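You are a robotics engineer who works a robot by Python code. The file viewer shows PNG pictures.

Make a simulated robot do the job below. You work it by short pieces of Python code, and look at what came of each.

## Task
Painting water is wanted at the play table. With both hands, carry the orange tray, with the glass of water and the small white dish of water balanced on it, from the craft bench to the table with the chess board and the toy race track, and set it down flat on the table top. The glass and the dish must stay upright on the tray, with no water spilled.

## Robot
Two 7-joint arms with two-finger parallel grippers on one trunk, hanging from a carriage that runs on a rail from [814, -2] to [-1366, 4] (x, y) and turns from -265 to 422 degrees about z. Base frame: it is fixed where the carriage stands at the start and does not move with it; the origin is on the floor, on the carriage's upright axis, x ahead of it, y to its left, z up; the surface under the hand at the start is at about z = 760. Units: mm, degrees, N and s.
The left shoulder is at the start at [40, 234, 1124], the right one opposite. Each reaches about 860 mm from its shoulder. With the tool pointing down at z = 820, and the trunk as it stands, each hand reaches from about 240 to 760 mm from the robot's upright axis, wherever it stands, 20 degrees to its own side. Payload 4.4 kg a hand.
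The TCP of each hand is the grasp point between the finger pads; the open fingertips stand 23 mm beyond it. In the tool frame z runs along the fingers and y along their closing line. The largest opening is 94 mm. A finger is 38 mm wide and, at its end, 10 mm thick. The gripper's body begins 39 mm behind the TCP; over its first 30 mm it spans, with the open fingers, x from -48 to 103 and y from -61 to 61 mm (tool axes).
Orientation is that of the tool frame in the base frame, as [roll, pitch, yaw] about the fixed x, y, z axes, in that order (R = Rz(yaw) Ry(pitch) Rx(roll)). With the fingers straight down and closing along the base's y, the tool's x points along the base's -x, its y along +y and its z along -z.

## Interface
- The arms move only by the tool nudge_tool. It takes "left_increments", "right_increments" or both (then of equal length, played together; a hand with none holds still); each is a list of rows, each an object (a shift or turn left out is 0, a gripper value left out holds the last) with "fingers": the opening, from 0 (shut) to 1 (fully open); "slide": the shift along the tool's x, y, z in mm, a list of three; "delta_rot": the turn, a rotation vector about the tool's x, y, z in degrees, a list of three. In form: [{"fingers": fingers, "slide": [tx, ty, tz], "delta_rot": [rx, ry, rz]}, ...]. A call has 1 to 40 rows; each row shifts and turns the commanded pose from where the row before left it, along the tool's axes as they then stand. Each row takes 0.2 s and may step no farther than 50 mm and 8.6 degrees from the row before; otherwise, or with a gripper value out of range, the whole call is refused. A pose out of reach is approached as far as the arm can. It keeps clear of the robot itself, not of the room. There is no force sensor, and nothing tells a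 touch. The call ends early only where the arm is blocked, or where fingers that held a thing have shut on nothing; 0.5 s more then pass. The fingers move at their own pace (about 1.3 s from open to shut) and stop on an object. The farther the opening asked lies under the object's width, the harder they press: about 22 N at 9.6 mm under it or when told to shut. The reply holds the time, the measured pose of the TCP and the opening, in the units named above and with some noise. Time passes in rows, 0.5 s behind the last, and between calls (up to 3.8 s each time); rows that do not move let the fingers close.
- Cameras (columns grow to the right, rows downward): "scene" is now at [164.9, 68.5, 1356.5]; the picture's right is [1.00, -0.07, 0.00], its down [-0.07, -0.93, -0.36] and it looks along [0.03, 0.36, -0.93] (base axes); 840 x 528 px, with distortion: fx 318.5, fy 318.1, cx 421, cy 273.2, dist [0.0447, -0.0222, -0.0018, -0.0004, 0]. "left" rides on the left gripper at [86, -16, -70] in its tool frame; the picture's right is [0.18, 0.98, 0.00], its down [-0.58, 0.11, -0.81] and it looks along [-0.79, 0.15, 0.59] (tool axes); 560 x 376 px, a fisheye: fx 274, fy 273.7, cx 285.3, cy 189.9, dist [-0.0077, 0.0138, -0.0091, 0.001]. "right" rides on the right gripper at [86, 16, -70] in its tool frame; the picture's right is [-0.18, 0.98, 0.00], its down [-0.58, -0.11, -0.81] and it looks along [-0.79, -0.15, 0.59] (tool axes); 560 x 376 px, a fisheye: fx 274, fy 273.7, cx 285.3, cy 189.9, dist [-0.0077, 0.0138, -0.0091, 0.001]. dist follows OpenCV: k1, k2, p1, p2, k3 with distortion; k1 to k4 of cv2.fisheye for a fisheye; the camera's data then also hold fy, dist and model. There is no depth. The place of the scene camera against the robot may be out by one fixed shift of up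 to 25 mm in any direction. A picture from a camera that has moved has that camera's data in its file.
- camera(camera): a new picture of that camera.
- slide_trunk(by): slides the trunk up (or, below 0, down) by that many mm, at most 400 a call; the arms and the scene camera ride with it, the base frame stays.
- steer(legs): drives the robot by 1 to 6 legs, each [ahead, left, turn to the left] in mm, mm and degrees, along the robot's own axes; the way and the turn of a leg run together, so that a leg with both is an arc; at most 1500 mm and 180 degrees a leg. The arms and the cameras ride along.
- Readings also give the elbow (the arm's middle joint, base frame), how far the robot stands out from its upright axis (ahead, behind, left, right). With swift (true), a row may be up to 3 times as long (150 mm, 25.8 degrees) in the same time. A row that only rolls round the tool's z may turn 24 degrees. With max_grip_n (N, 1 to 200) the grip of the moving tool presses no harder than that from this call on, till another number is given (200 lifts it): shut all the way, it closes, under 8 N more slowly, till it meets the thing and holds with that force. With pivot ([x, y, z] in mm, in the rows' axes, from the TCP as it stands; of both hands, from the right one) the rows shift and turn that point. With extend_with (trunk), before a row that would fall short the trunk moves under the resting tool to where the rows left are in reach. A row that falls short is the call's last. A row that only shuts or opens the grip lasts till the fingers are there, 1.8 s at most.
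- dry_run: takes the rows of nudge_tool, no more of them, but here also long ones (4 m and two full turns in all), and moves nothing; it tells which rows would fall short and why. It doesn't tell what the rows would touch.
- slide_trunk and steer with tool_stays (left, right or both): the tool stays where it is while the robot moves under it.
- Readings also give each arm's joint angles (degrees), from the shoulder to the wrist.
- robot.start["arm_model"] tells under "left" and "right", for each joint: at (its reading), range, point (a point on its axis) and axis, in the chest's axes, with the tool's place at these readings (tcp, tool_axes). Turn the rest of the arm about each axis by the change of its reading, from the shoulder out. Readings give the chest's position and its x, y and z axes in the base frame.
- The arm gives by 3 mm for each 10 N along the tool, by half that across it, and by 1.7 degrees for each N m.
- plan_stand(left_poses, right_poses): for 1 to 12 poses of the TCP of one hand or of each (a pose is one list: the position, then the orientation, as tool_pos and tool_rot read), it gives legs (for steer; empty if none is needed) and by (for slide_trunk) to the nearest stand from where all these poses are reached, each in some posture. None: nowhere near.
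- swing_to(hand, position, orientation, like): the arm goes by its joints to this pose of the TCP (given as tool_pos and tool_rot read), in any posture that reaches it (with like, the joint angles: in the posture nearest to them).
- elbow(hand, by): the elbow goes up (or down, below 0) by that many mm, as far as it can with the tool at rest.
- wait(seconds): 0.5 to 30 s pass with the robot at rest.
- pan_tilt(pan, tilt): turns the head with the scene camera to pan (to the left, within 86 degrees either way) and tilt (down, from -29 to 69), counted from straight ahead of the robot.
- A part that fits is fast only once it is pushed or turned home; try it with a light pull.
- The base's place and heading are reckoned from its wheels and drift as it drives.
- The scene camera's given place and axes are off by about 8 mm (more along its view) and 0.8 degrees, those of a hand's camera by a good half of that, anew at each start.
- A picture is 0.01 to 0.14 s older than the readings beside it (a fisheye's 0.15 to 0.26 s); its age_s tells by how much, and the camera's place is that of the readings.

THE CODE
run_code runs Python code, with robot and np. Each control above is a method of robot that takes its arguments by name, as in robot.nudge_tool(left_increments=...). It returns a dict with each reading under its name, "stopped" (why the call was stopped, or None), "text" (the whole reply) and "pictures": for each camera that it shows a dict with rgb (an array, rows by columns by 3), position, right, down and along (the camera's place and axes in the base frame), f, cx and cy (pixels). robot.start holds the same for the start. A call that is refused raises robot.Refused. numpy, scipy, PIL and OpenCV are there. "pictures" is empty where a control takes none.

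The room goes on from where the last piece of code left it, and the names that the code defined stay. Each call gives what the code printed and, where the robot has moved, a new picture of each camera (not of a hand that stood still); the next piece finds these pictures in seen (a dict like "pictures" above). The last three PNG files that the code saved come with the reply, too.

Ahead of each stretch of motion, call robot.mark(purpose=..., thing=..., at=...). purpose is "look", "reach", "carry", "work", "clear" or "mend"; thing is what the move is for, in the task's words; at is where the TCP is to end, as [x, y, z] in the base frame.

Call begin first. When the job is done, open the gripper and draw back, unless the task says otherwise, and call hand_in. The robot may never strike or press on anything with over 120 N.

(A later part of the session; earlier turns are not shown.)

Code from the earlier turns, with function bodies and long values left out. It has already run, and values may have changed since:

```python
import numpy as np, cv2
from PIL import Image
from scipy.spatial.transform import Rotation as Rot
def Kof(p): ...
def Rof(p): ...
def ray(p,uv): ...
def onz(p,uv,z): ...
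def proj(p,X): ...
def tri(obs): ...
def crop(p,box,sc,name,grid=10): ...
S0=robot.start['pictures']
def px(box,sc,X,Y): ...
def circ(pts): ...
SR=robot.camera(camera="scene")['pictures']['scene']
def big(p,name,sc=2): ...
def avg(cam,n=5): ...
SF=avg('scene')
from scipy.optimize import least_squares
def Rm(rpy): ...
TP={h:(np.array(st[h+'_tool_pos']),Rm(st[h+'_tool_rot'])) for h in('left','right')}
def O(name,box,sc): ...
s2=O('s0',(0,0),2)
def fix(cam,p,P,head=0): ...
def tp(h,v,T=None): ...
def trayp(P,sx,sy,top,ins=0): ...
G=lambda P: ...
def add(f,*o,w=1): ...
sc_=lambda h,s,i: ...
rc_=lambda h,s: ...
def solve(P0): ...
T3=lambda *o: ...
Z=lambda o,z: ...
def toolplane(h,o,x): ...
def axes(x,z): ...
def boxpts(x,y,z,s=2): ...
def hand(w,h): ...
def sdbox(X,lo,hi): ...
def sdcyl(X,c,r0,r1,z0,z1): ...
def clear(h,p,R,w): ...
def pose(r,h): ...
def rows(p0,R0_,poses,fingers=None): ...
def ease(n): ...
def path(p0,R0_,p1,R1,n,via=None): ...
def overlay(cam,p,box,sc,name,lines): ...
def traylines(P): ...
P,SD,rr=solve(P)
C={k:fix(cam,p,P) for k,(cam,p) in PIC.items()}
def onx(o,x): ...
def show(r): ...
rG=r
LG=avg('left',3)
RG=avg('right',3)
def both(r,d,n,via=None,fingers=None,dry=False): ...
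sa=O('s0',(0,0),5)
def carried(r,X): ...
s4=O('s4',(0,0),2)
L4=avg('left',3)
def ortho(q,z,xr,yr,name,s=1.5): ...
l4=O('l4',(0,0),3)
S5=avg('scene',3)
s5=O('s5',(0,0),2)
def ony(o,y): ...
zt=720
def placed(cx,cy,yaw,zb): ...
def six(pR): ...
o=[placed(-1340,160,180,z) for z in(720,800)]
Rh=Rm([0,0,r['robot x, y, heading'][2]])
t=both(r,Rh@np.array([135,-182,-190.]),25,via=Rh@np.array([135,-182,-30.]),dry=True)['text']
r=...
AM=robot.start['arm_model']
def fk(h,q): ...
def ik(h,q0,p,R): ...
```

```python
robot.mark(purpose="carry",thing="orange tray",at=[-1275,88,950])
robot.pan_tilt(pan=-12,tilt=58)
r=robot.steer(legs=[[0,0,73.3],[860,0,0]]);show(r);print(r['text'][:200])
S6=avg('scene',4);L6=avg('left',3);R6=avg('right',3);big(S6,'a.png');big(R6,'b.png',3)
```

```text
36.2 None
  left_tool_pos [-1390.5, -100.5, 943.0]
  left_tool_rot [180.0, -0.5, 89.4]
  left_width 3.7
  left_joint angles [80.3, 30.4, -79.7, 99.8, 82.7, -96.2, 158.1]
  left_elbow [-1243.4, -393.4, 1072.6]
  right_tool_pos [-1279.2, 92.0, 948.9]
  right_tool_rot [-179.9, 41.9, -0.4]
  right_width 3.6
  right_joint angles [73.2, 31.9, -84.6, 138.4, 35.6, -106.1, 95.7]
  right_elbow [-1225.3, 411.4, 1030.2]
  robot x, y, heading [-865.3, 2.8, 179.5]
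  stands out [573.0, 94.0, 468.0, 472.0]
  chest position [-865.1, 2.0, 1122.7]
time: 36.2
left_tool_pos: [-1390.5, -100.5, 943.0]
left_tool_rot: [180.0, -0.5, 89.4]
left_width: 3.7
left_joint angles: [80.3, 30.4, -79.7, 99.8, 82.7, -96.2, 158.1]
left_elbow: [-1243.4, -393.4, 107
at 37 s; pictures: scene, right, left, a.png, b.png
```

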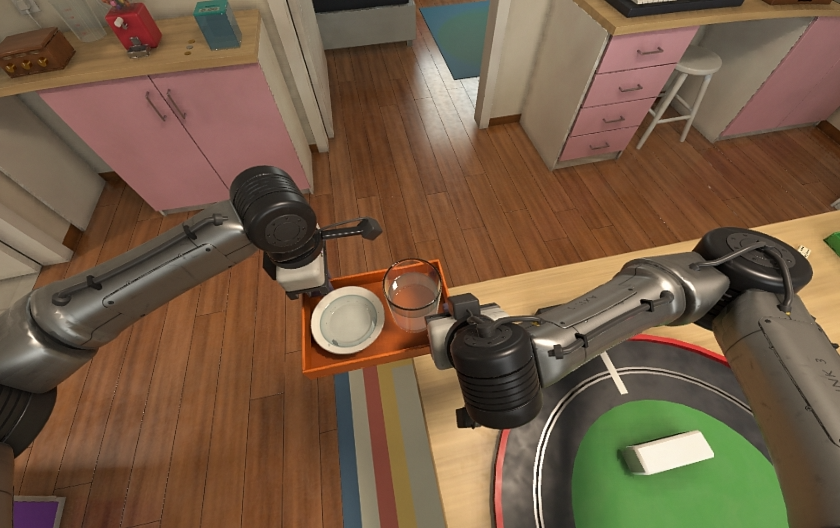

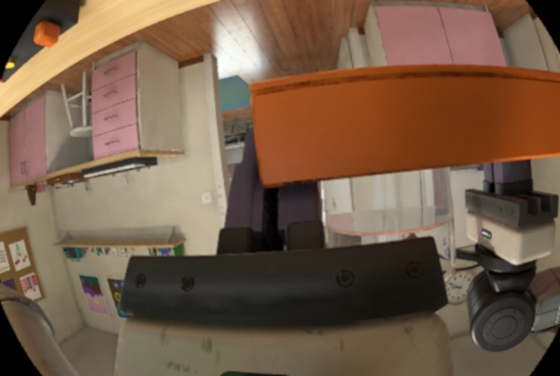

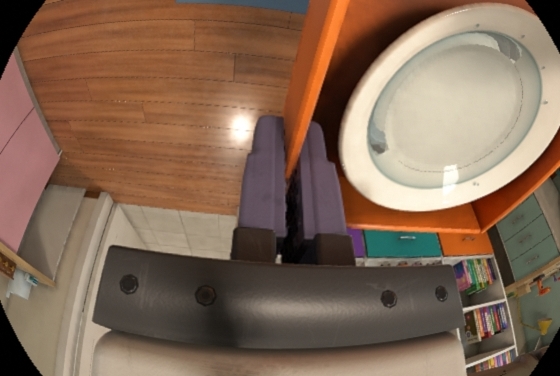

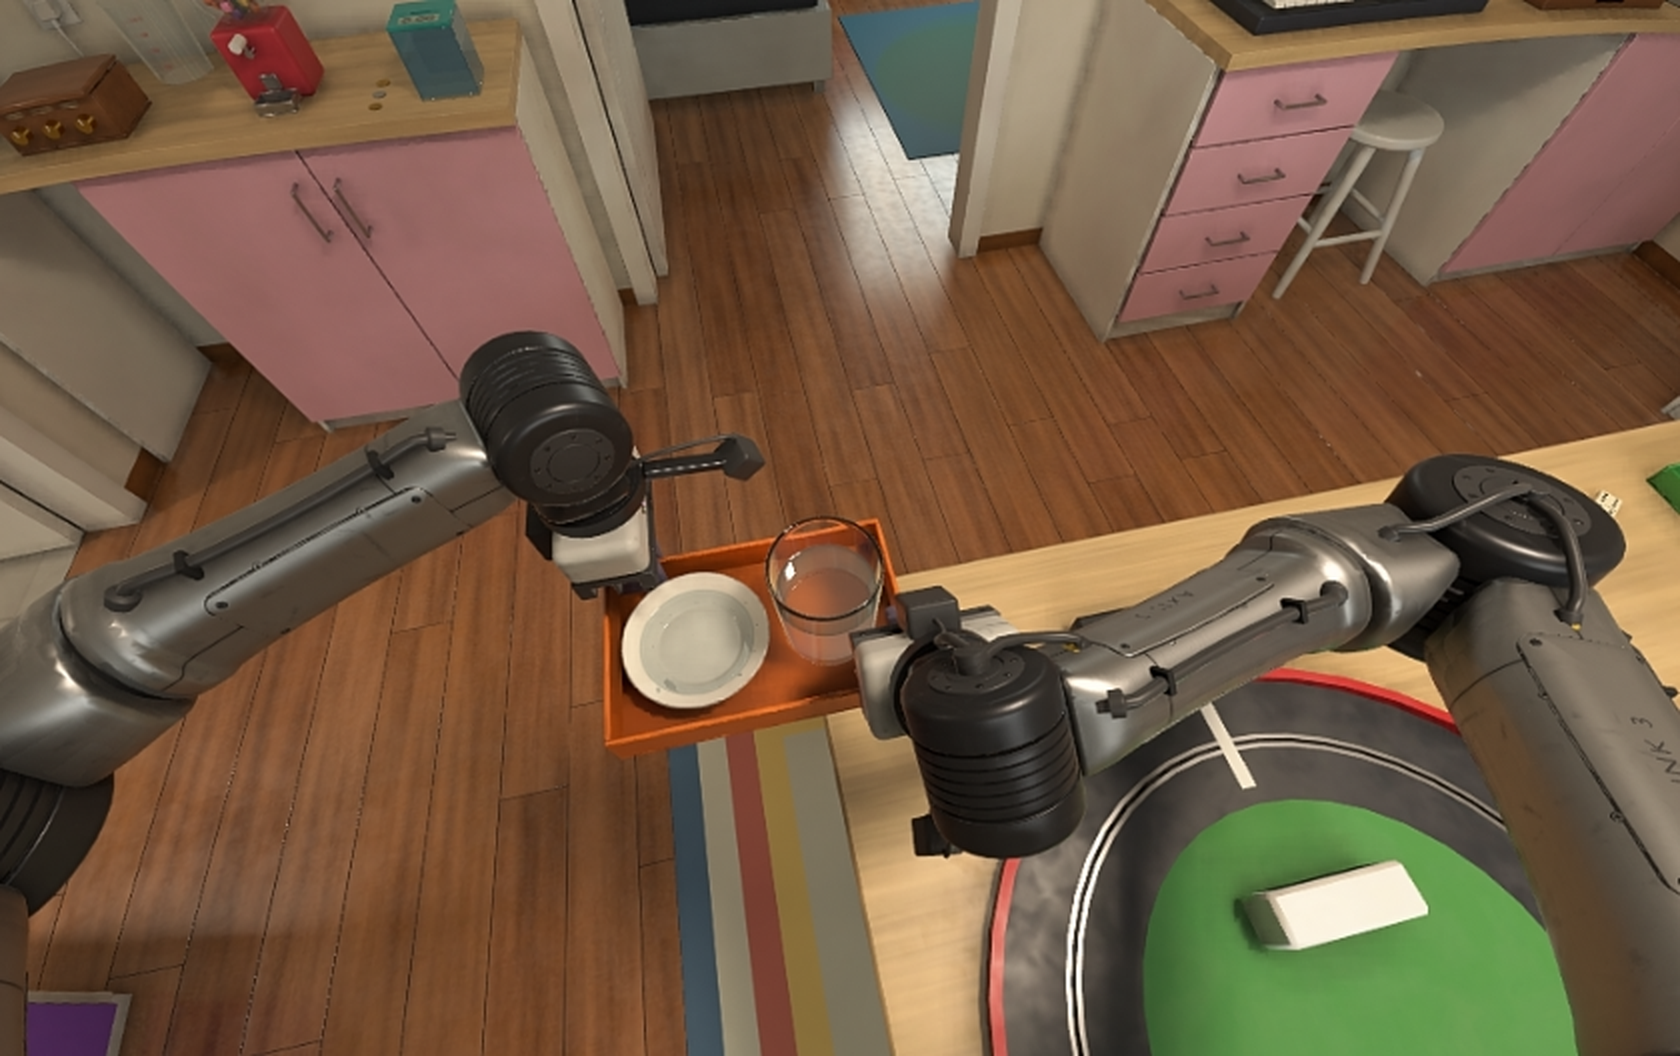

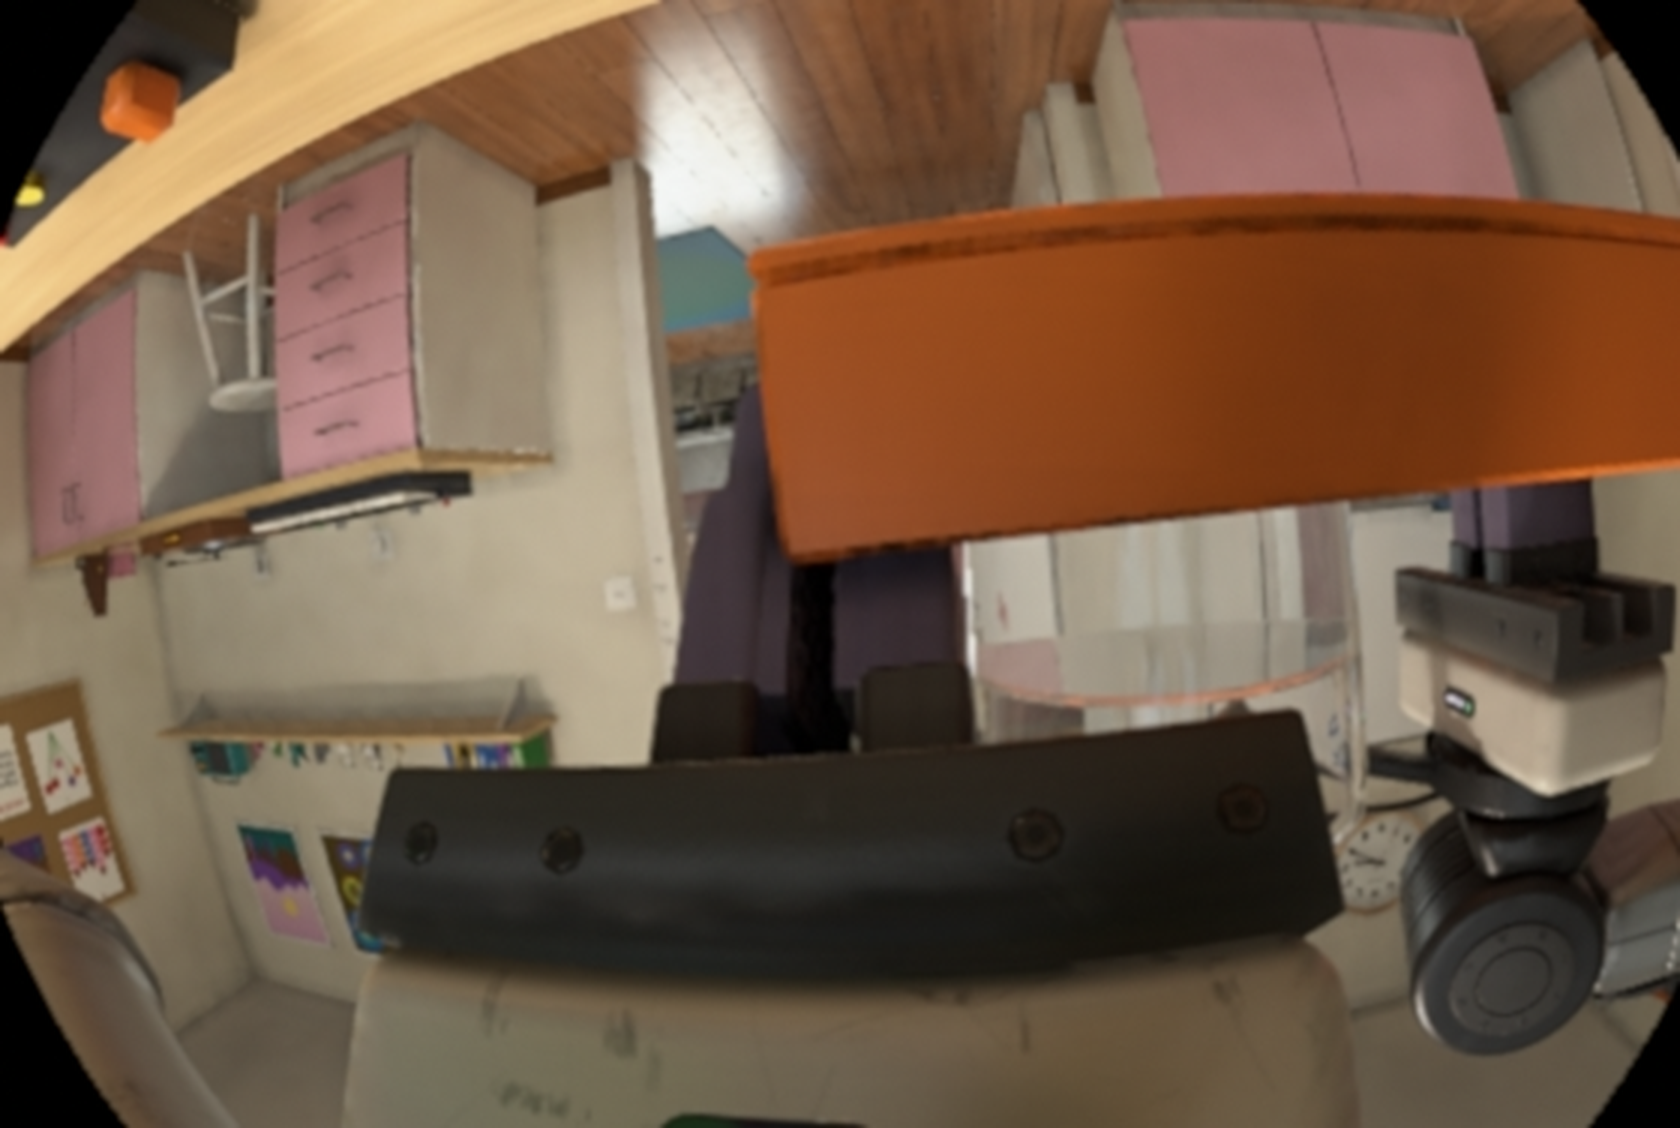

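```python
C['s6']=fix('scene',S6,P);C['r6']=fix('right',R6,P);s6=O('s6',(0,0),2);r6=O('r6',(0,0),3)
print(proj(C['s6'],carried(r,[trayp(P,-1,1,1,1.5),trayp(P,1,-1,1,1.5)]))*2+.5)
crop(S6,(290,240,740,528),4,'a.png');crop(L4,(90,190,250,265),10,'b.png')
A=crop(SR,(70,440,160,515),8,'x.png');B=crop(SF,(560,285,650,360),8,'x.png');A2=crop(SF,(160,372,250,447),8,'x.png');B2=crop(S0['scene'],(580,195,670,270),8,'x.png')
import os;os.remove('x.png')
Image.fromarray(np.vstack([np.hstack([A,B]),np.hstack([A2,B2])])).save('c.png')
```

```text
[[609.   738.76]
 [876.77 517.83]]
at 37 s; pictures: a.png, b.png, c.png
```

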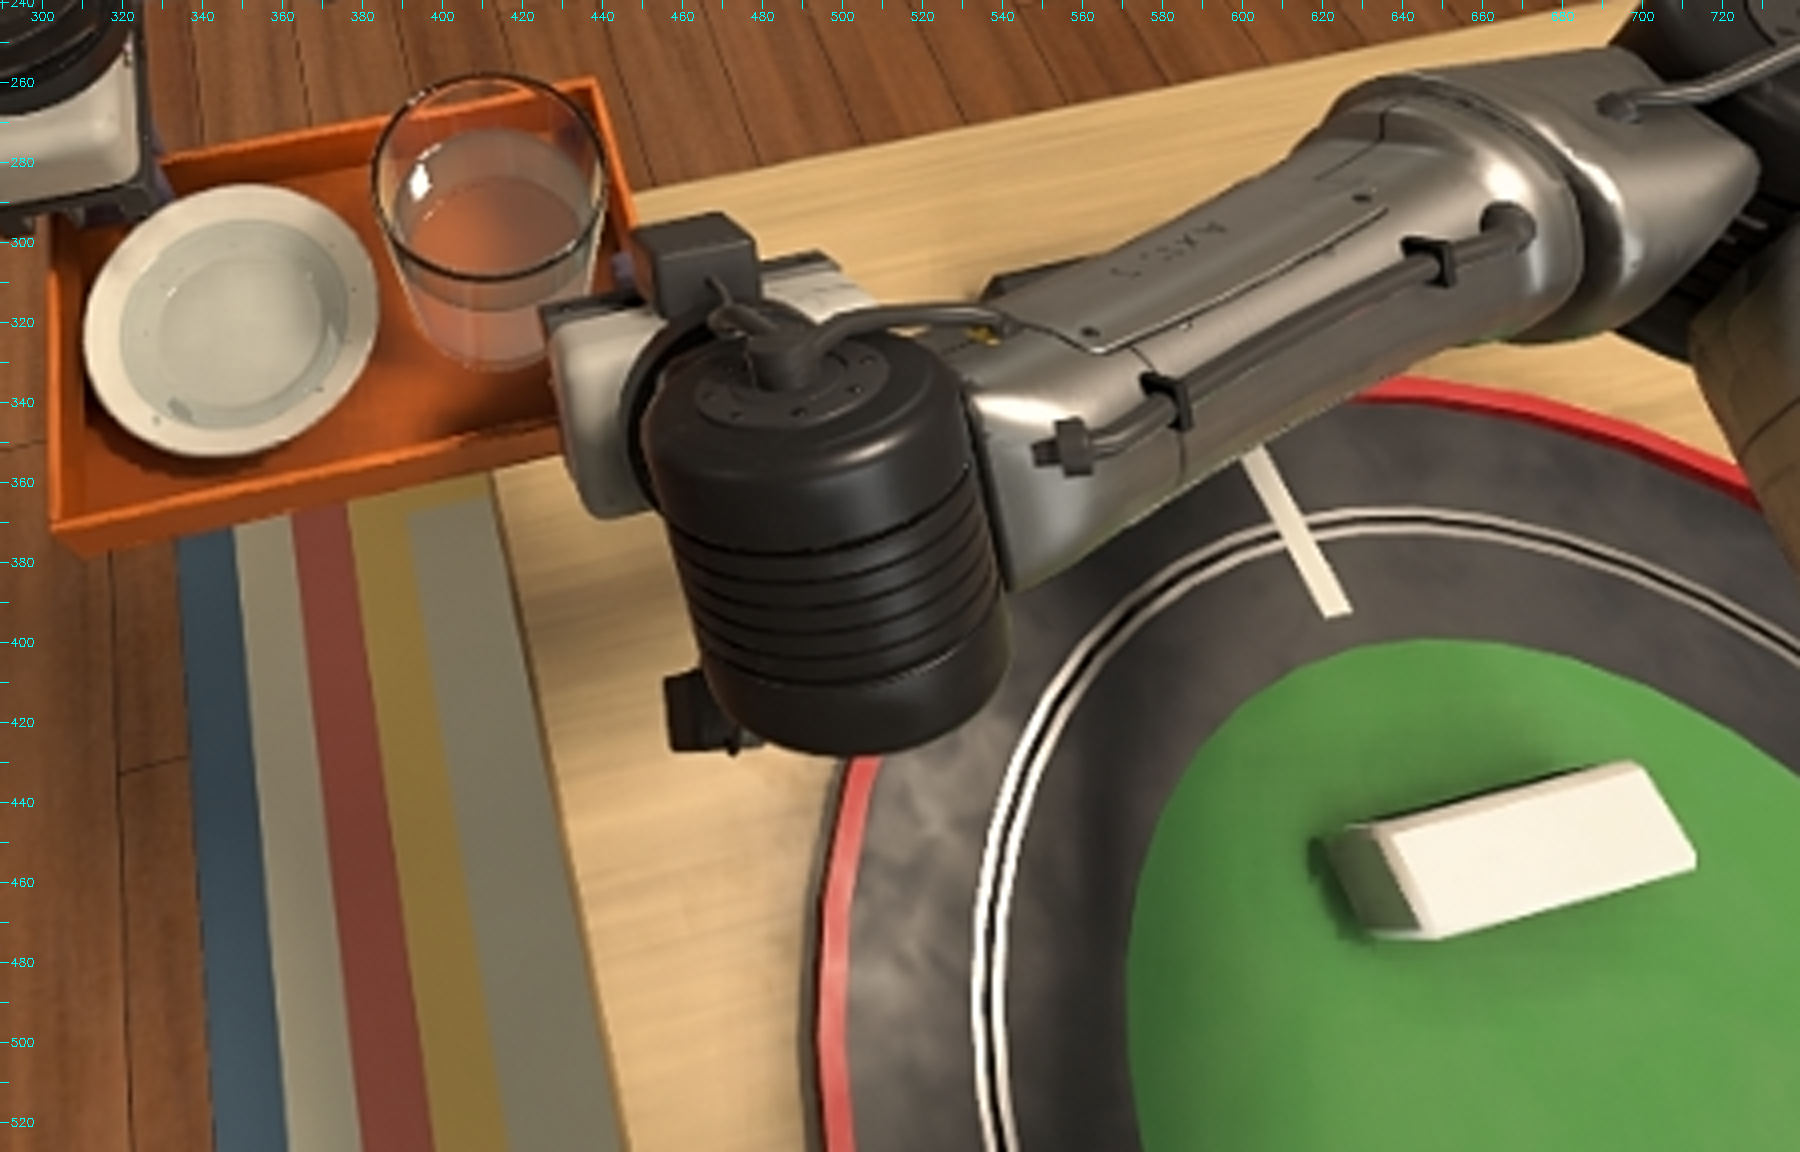

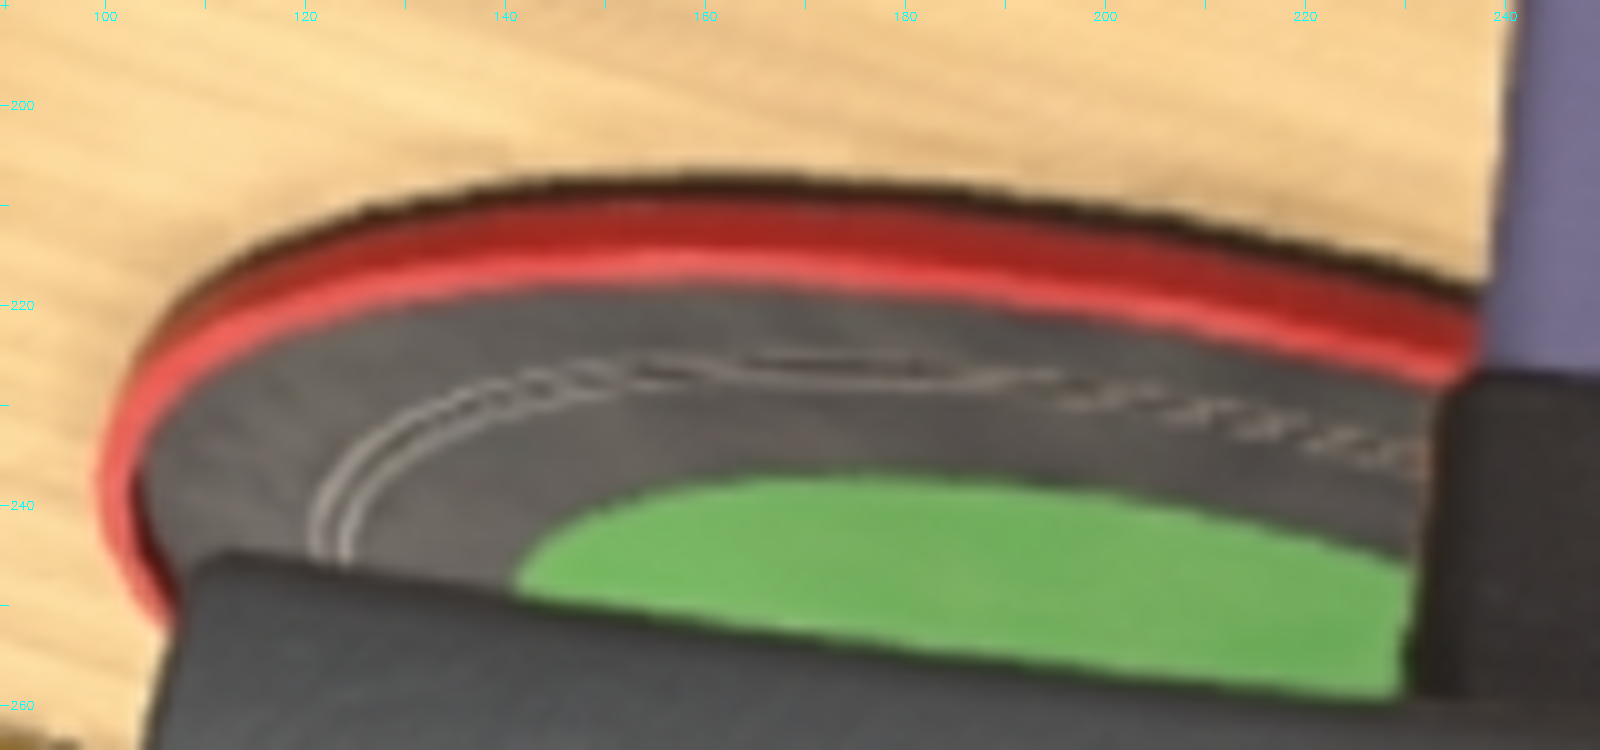

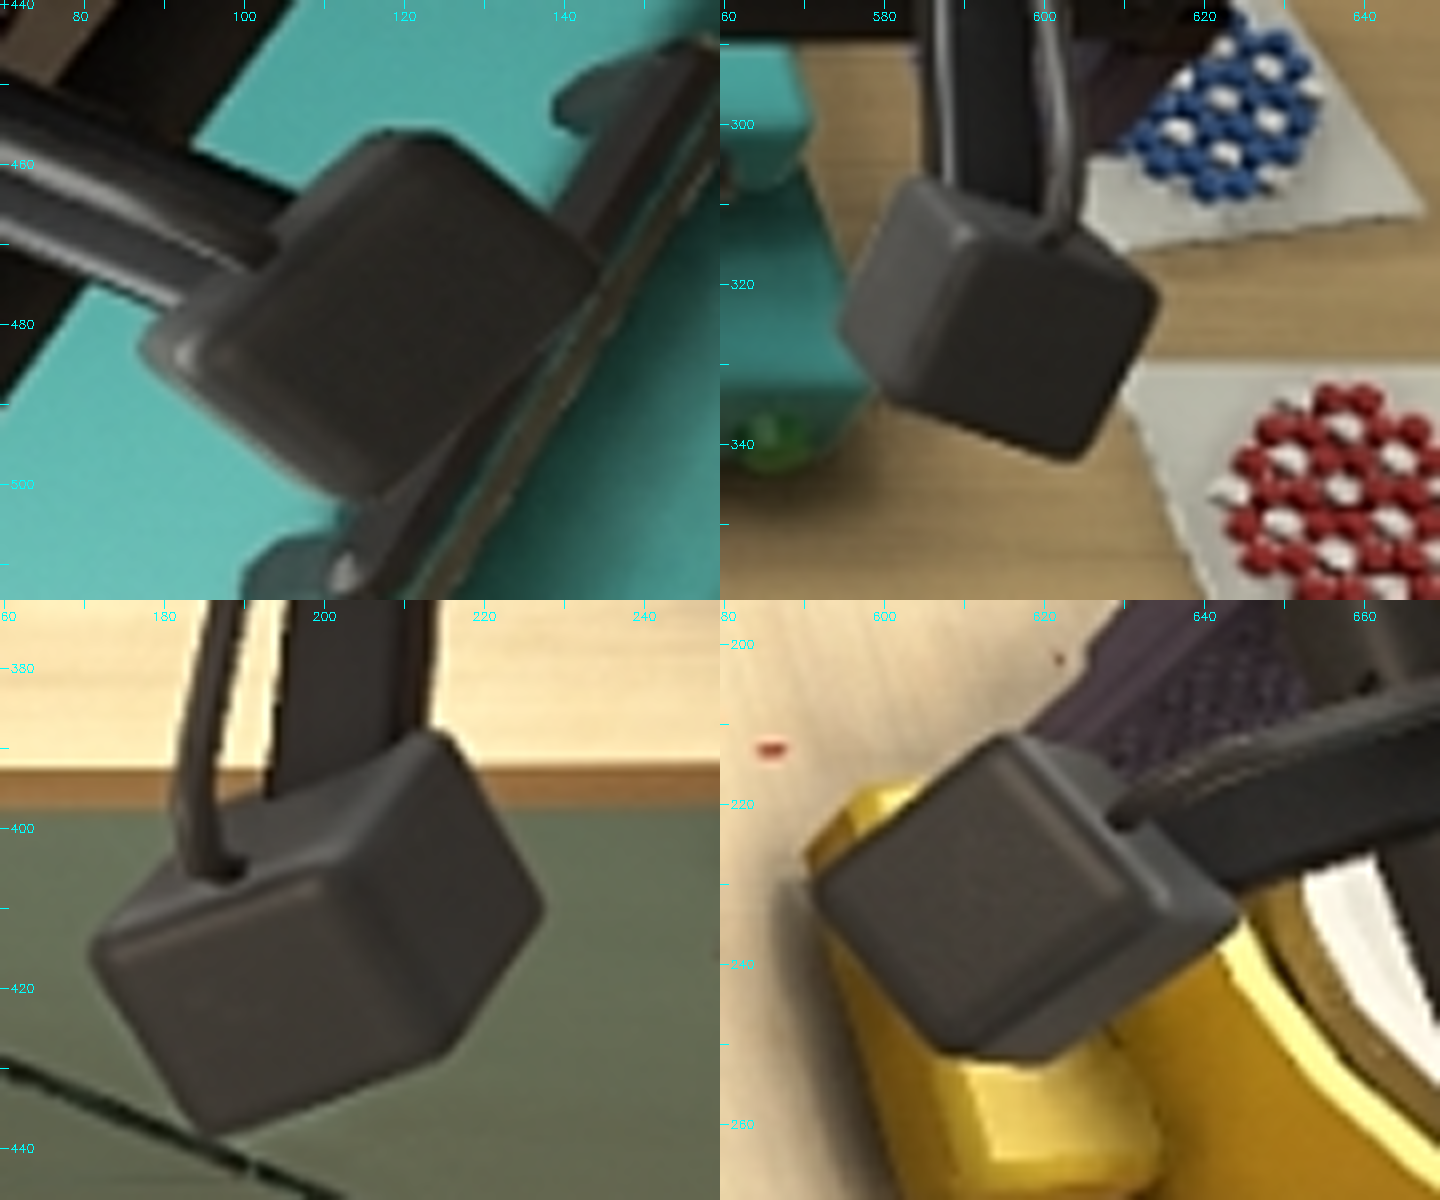

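```python
C['sf']=fix('scene',SF,P)
ca=O('sr',(70,440),8);cb=O('sf',(560,285),8)
pG,RG_=pose(rG,'right');H=[]
for A,B in[((185,355),(238,237)),((368,505),(163,407)),((602,272),(359,465)),((432,128),(443,295)),((136,348),(195,172))]:
    X,e=T3(ca(*A),cb(*B));v=TP['right'][1].T@(X-TP['right'][0]);H.append(v);print(v,e,'rel tray centre/bottom',pG+RG_@v-[*P['tray'][:2],P['tray'][5]])
v=H[1]+H[4]-H[0];print(v,pG+RG_@v-[*P['tray'][:2],P['tray'][5]]);v=H[2]+H[4]-H[0];print(v,pG+RG_@v-[*P['tray'][:2],P['tray'][5]])
lt=O('l4',(90,190),10)
X=Z(lt(700,171),719);print('track foot',X)
for y in(200,250):
    dd=ray(C['l4'],lt(700,y)[1]);o=C['l4']['position'];print(o[2]+dd[2]*np.linalg.norm(X[:2]-o[:2])/np.linalg.norm(dd[:2]))
t5=O('s5',(320,175),6);t6=O('s6',(290,240),4)
print('line end',T3(t5(661,279),t6(1339,614)),'box corner',T3(t5(463,125),t6(997,276),r6(234,70)),'knob',T3(t5(493,103),r6(135,115)))
zt=719
print('far edge s6',Z(t6(640,190),zt),Z(t6(1100,100),zt),Z(t6(1600,3),zt));print('far edge r6',Z(r6(657,0),zt),Z(r6(300,140),zt),Z(r6(20,338),zt))
print('end edge',Z(t6(495,475),zt),Z(t6(632,1150),zt))
print('track',circ(np.array([Z(o,zt+20) for o in[t6(849,760),t6(817,1000),t6(828,1150),t6(1400,378),t6(1570,403),t6(1735,467)]])),circ(np.array([Z(o,zt+8) for o in[t6(985,1000),t6(1040,740),t6(1200,560),t6(1400,519),t6(1600,558),t6(1790,650),t6(1000,1150)]])))
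```

```text
[  97.09   30.7  -100.86] [array([0.9, 1. ]), array([ 0.5, -0.9])] rel tray centre/bottom [-181.22  -77.92   51.25]
[110.05  37.61 -86.07] [array([1. , 1.3]), array([ 0.7, -1.2])] rel tray centre/bottom [-180.98  -70.98   31.6 ]
[116.46  17.41 -83.95] [array([0.8, 1.1]), array([ 0.6, -1. ])] rel tray centre/bottom [-184.38  -91.17   25.72]
[104.4   10.75 -99.89] [array([0.7, 0.8]), array([ 0.4, -0.8])] rel tray centre/bottom [-186.07  -97.85   45.63]
[ 83.98  28.59 -93.09] [array([0.1, 0.2]), array([ 0.1, -0.2])] rel tray centre/bottom [-166.28  -80.06   54.23]
[ 96.93  35.5  -78.31] [-166.04  -73.13   34.58]
[103.34  15.31 -76.19] [-169.44  -93.31   28.69]
track foot [-679.89  548.08  719.  ]
725.5781170426419
736.7747933019139
line end (array([-1151.51,   400.61,   725.73]), [array([ 0., -0.]), array([-0.1,  0.1])]) box corner (array([-1344.76,   305.82,   746.35]), [array([ 0.2, -0.6]), array([-1.1, -0.5]), array([-1.7, -2.2])]) knob (array([-1315.02,   322.21,   771.89]), [array([-0.1,  0.3]), array([0. , 1.2])])
far edge s6 [-1450.95   141.91   719.  ] [-1449.21   427.6    719.  ] [-1446.39   754.96   719.  ]
far edge r6 [-1453.1   171.9   719. ] [-1448.57   370.26   719.  ] [-1456.     736.92   719.  ]
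end edge [-1304.85    24.94   719.  ] [-1028.63    23.44   719.  ]
track (array([-954.77,  397.05]), np.float64(307.23101378611824)) (array([-953.06,  397.86]), np.float64(238.5060834734326))
at 37 s; pictures: none, as the robot has not moved
```

```python
c0=np.array([*P['tray'][:2],P['tray'][5]])
cur=carried(r,c0)[0];dv=np.array([-1348,162,719+22])-cur;print(cur,dv)
via=[dv[0],dv[1],-25]
t=both(r,dv,24,via=via,dry=True)['text'];print(t)
if t.startswith('every row'):
    robot.mark(purpose="carry",thing="orange tray",at=(pose(r,'right')[0]+dv-[0,0,22]).tolist())
    r=both(r,dv,24,via=via);show(r)
    print(carried(r,[c0]+[trayp(P,sx,sy,0) for sx in(-1,1) for sy in(-1,1)]))
    S7=avg('scene',4);L7=avg('left',3);R7=avg('right',3);crop(S7,(340,220,680,460),5,'a.png');big(R7,'b.png',3);big(L7,'c.png',3)
```

```text
[-1321.7    -17.06   906.95] [ -26.3   179.06 -165.95]
every row is in reach
41.8 None
  left_tool_pos [-1416.6, 78.4, 777.7]
  left_tool_rot [180.0, -0.5, 89.4]
  left_width 3.7
  left_joint angles [69.0, 0.9, -87.9, 65.5, 70.3, -82.6, 155.1]
  left_elbow [-1260.3, -204.2, 989.4]
  right_tool_pos [-1306.8, 269.8, 783.5]
  right_tool_rot [-179.8, 41.9, -0.4]
  right_width 3.6
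  right_joint angles [55.5, 61.6, -92.6, 127.5, 12.4, -66.2, 86.2]
  right_elbow [-1073.0, 552.6, 1003.9]
  robot x, y, heading [-865.7, 2.8, 179.5]
  stands out [602.0, 94.0, 294.0, 616.0]
  chest position [-866.8, 1.3, 1123.3]
[[-1348.61   161.34   741.53]
 [-1278.52   270.27   742.09]
 [-1280.67    51.06   741.09]
 [-1416.54   271.63   741.97]
 [-1418.7     52.42   740.97]]
at 42 s; pictures: scene, right, left, a.png, b.png, c.png
```

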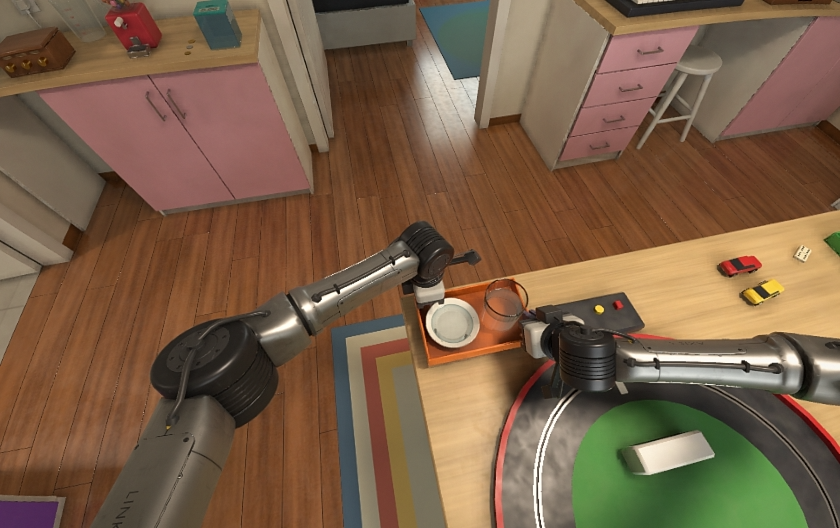

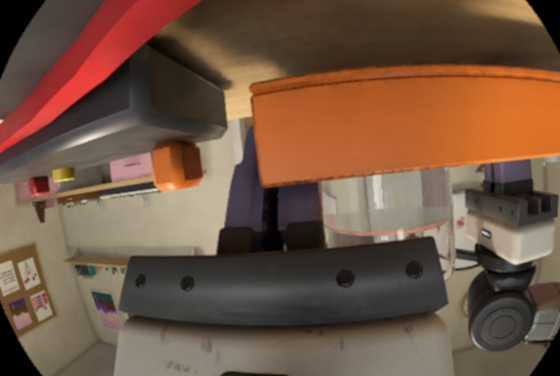

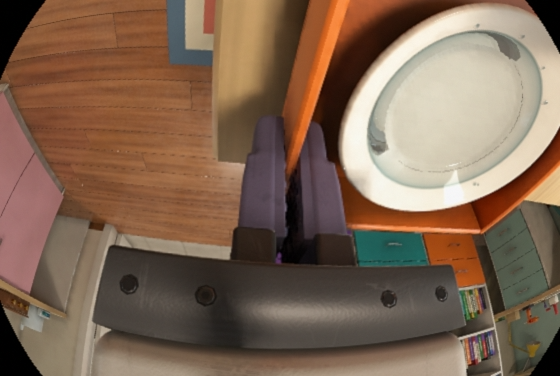

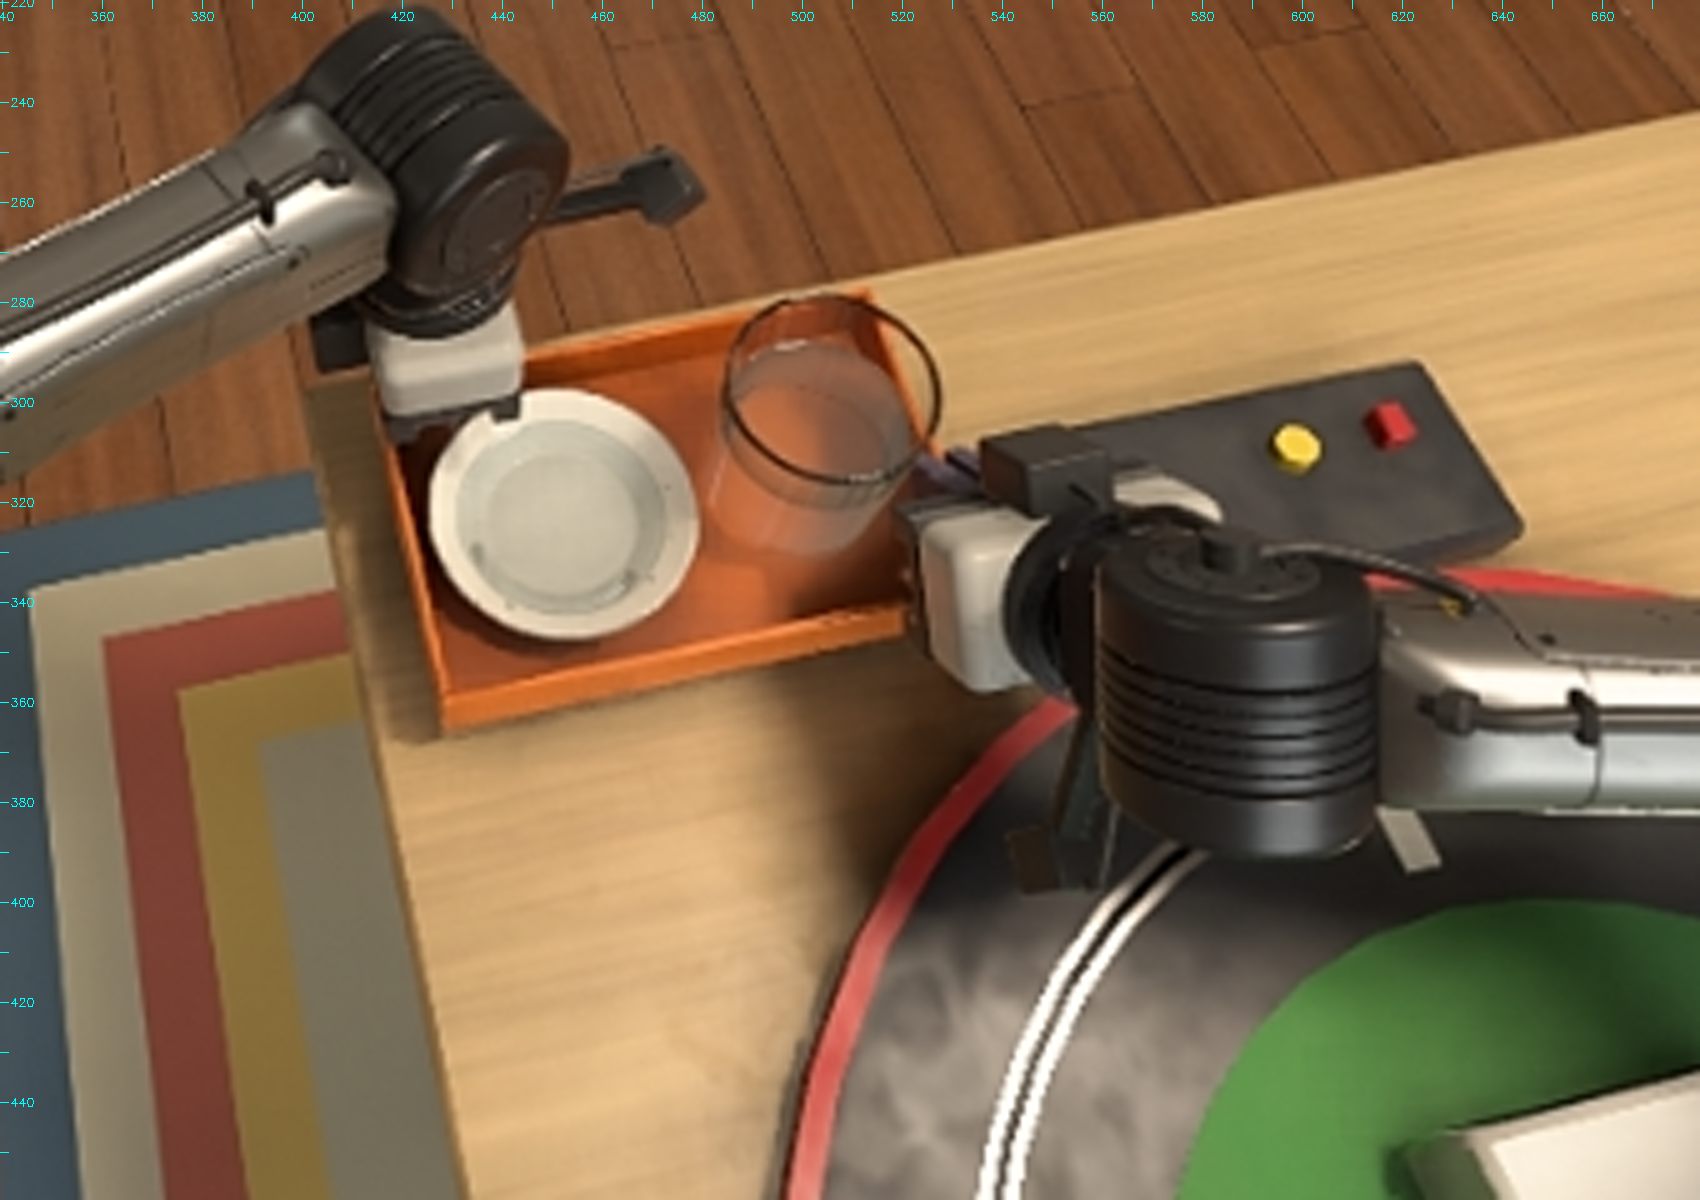

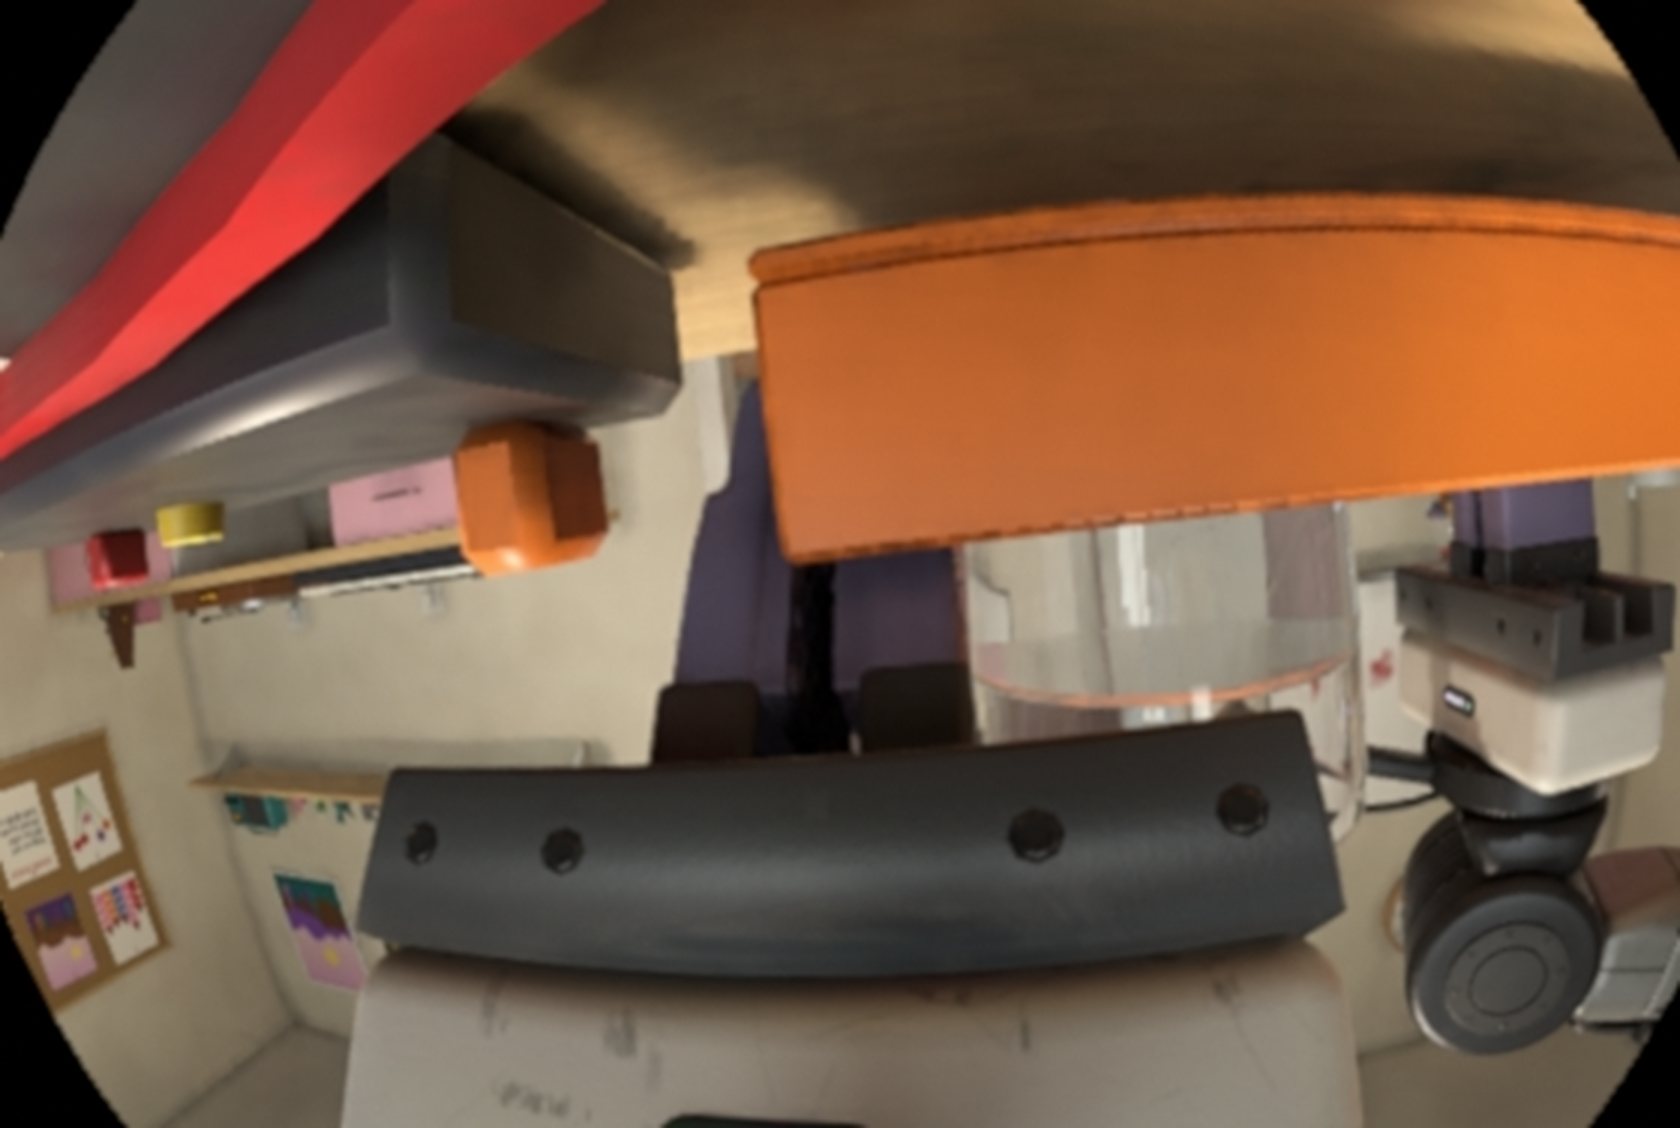

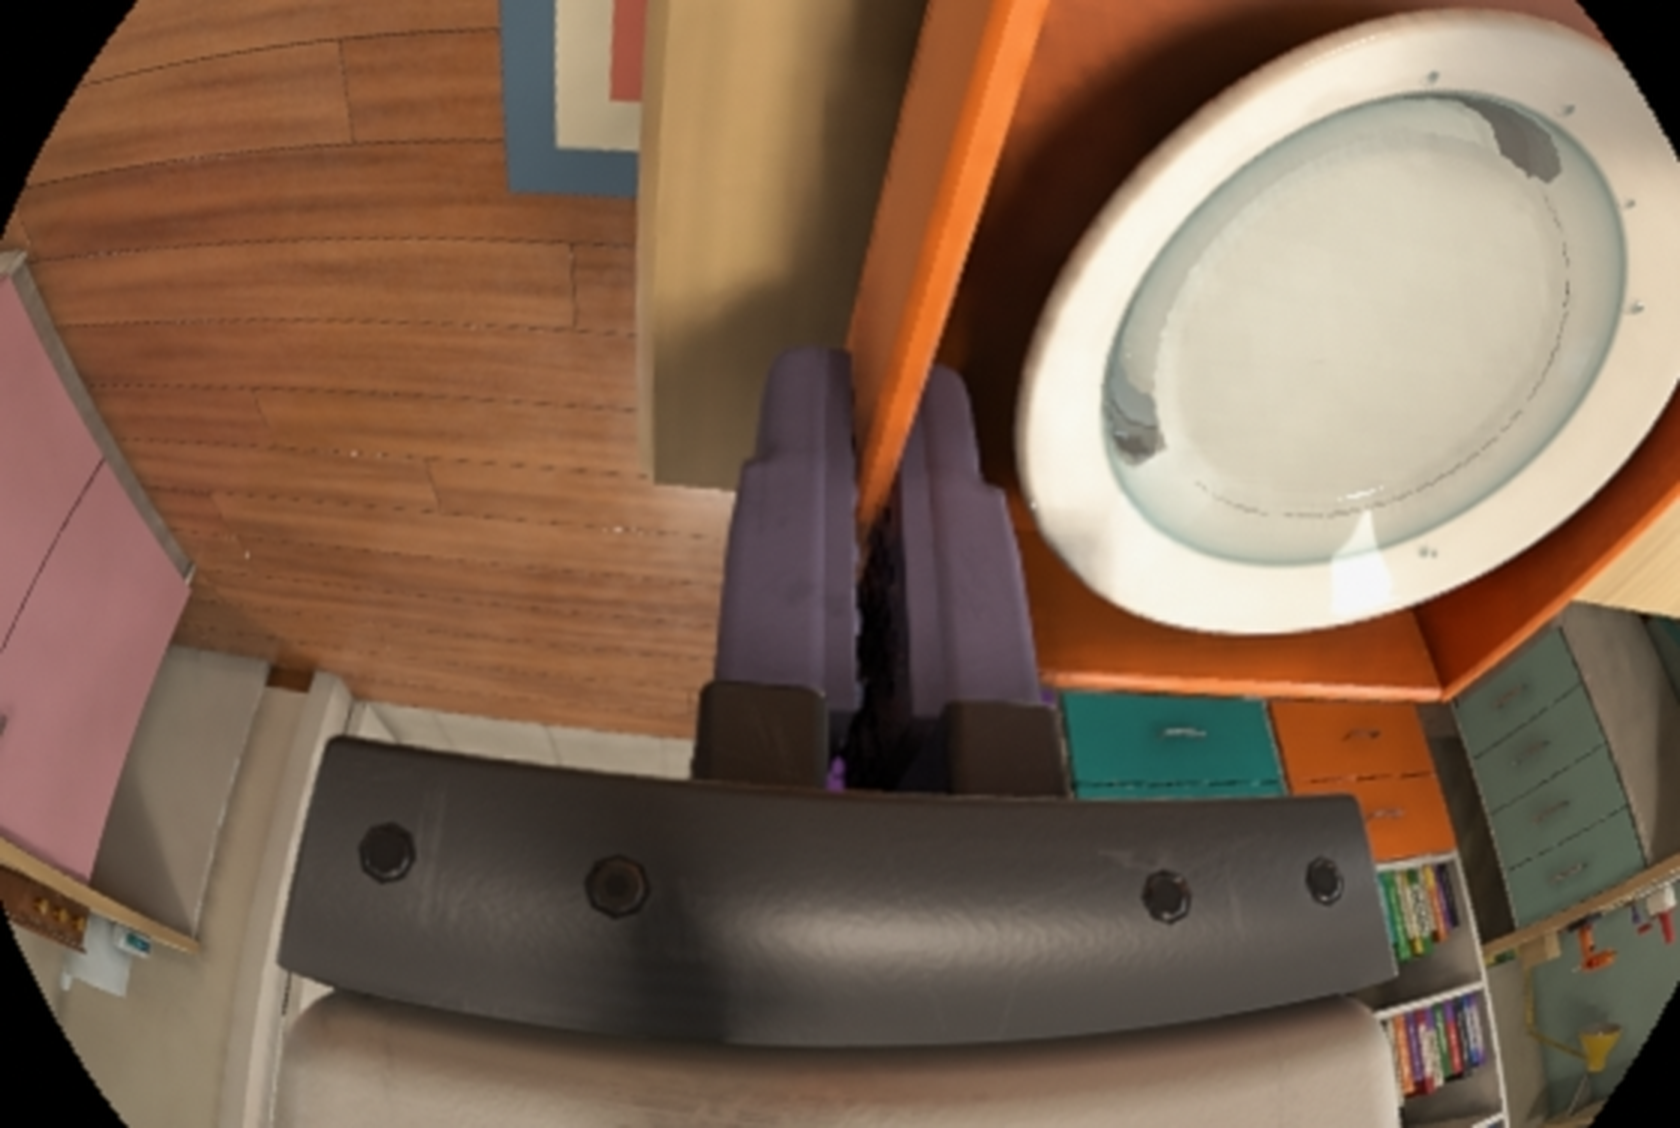

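```python
C['s7']=fix('scene',S7,P);C['l7']=fix('left',L7,P);C['r7']=fix('right',R7,P)
t7=O('s7',(340,220),5);l7=O('l7',(0,0),3);r7=O('r7',(0,0),3)
print('corner',T3(l7(654,483),t7(303,382)),T3(l7(654,483),t7(303,382),t5(57,130)))
for z in(715,719,723): print(z,Z(l7(636,300),z),Z(r7(720,356),z),Z(t7(900,269),z),'| end',Z(l7(700,488),z),Z(l7(1630,610),z),Z(t7(380,750),z))
print('knob',T3(r7(530,562),r6(135,115),t5(493,103)),'yellow',T3(r7(190,538),t7(1298,445)),'red',T3(r7(115,582),t7(1393,420)))
print('box foot',Z(r7(440,135),719),Z(r7(668,272),719),'rim outer',Z(r7(605,0),737),Z(r7(320,240),737),'cam',C['r7']['position'])
```

```text
corner (array([-1453.95,    24.62,   717.38]), [array([-0.4,  0.2]), array([0.1, 0.1])]) (array([-1454.02,    24.41,   716.85]), [array([-0.4, -0.2]), array([-0. ,  0.2]), array([-0. , -0.1])])
715 [-1457.24    72.04   715.  ] [-1475.06   336.46   715.  ] [-1451.77   315.27   715.  ] | end [-1443.54    21.92   715.  ] [-1074.83    19.15   715.  ] [-1282.43    24.52   715.  ]
719 [-1456.47    74.92   719.  ] [-1455.04   330.29   719.  ] [-1449.65   313.38   719.  ] | end [-1443.22    26.43   719.  ] [-1086.46    23.75   719.  ] [-1281.35    24.41   719.  ]
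723 [-1455.71    77.8    723.  ] [-1435.02   324.12   723.  ] [-1447.54   311.49   723.  ] | end [-1442.9     30.94   723.  ] [-1098.09    28.35   723.  ] [-1280.27    24.3    723.  ]
knob (array([-1313.01,   322.23,   773.56]), [array([ 3.4, -3.2]), array([-1.6,  2.1]), array([-0. ,  0.2])]) yellow (array([-1311.53,   420.98,   758.18]), [array([-0.5,  0.1]), array([-0.2, -0.1])]) red (array([-1311.  ,   460.37,   764.07]), [array([ 0.2, -0.1]), array([0.1, 0.1])])
box foot [-1272.76   308.04   719.  ] [-1353.38   308.41   719.  ] rim outer [-1236.24   268.41   737.  ] [-1254.49   310.93   737.  ] cam [-1193.45   249.68   771.27]
at 42 s; pictures: none, as the robot has not moved
```

```python
pl,Rl=pose(r,'left');pr,Rr=pose(r,'right')
robot.mark(purpose="carry",thing="orange tray",at=(pr+[0,0,-25]).tolist())
r=robot.nudge_tool(left_increments=rows(pl,Rl,path(pl,Rl,pl+[0,0,-23.7],Rl,10)),right_increments=rows(pr,Rr,path(pr,Rr,pr+[0,0,-25.2],Rr,10)));show(r)
print(carried(r,[c0]+[trayp(P,sx,sy,0) for sx in(-1,1) for sy in(-1,1)]))
S8=avg('scene',3);L8=avg('left',3);R8=avg('right',3)
Image.fromarray(np.vstack([np.hstack([LG['rgb'],L8['rgb']]),np.hstack([RG['rgb'],R8['rgb']])])).resize((1680,1128),Image.LANCZOS).save('a.png')
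crop(S8,(380,240,620,420),6,'b.png')
```

```text
44.2 None
  left_tool_pos [-1417.0, 78.8, 754.1]
  left_tool_rot [-180.0, 0.0, 89.5]
  left_width 3.7
  left_joint angles [67.8, -0.1, -89.8, 62.5, 70.0, -80.2, 154.1]
  left_elbow [-1258.1, -199.2, 981.6]
  right_tool_pos [-1308.2, 270.9, 758.2]
  right_tool_rot [179.8, 42.0, -0.5]
  right_width 3.6
  right_joint angles [52.8, 60.3, -92.9, 124.4, 9.2, -64.2, 87.6]
  right_elbow [-1073.5, 550.4, 993.9]
  robot x, y, heading [-865.6, 2.8, 179.5]
  stands out [603.0, 94.0, 292.0, 612.0]
  chest position [-867.2, 2.1, 1123.5]
[[-1349.46   161.82   717.04]
 [-1279.63   270.92   716.77]
 [-1281.27    51.7    717.3 ]
 [-1417.65   271.95   716.77]
 [-1419.3     52.73   717.3 ]]
at 44 s; pictures: scene, right, left, a.png, b.png
```

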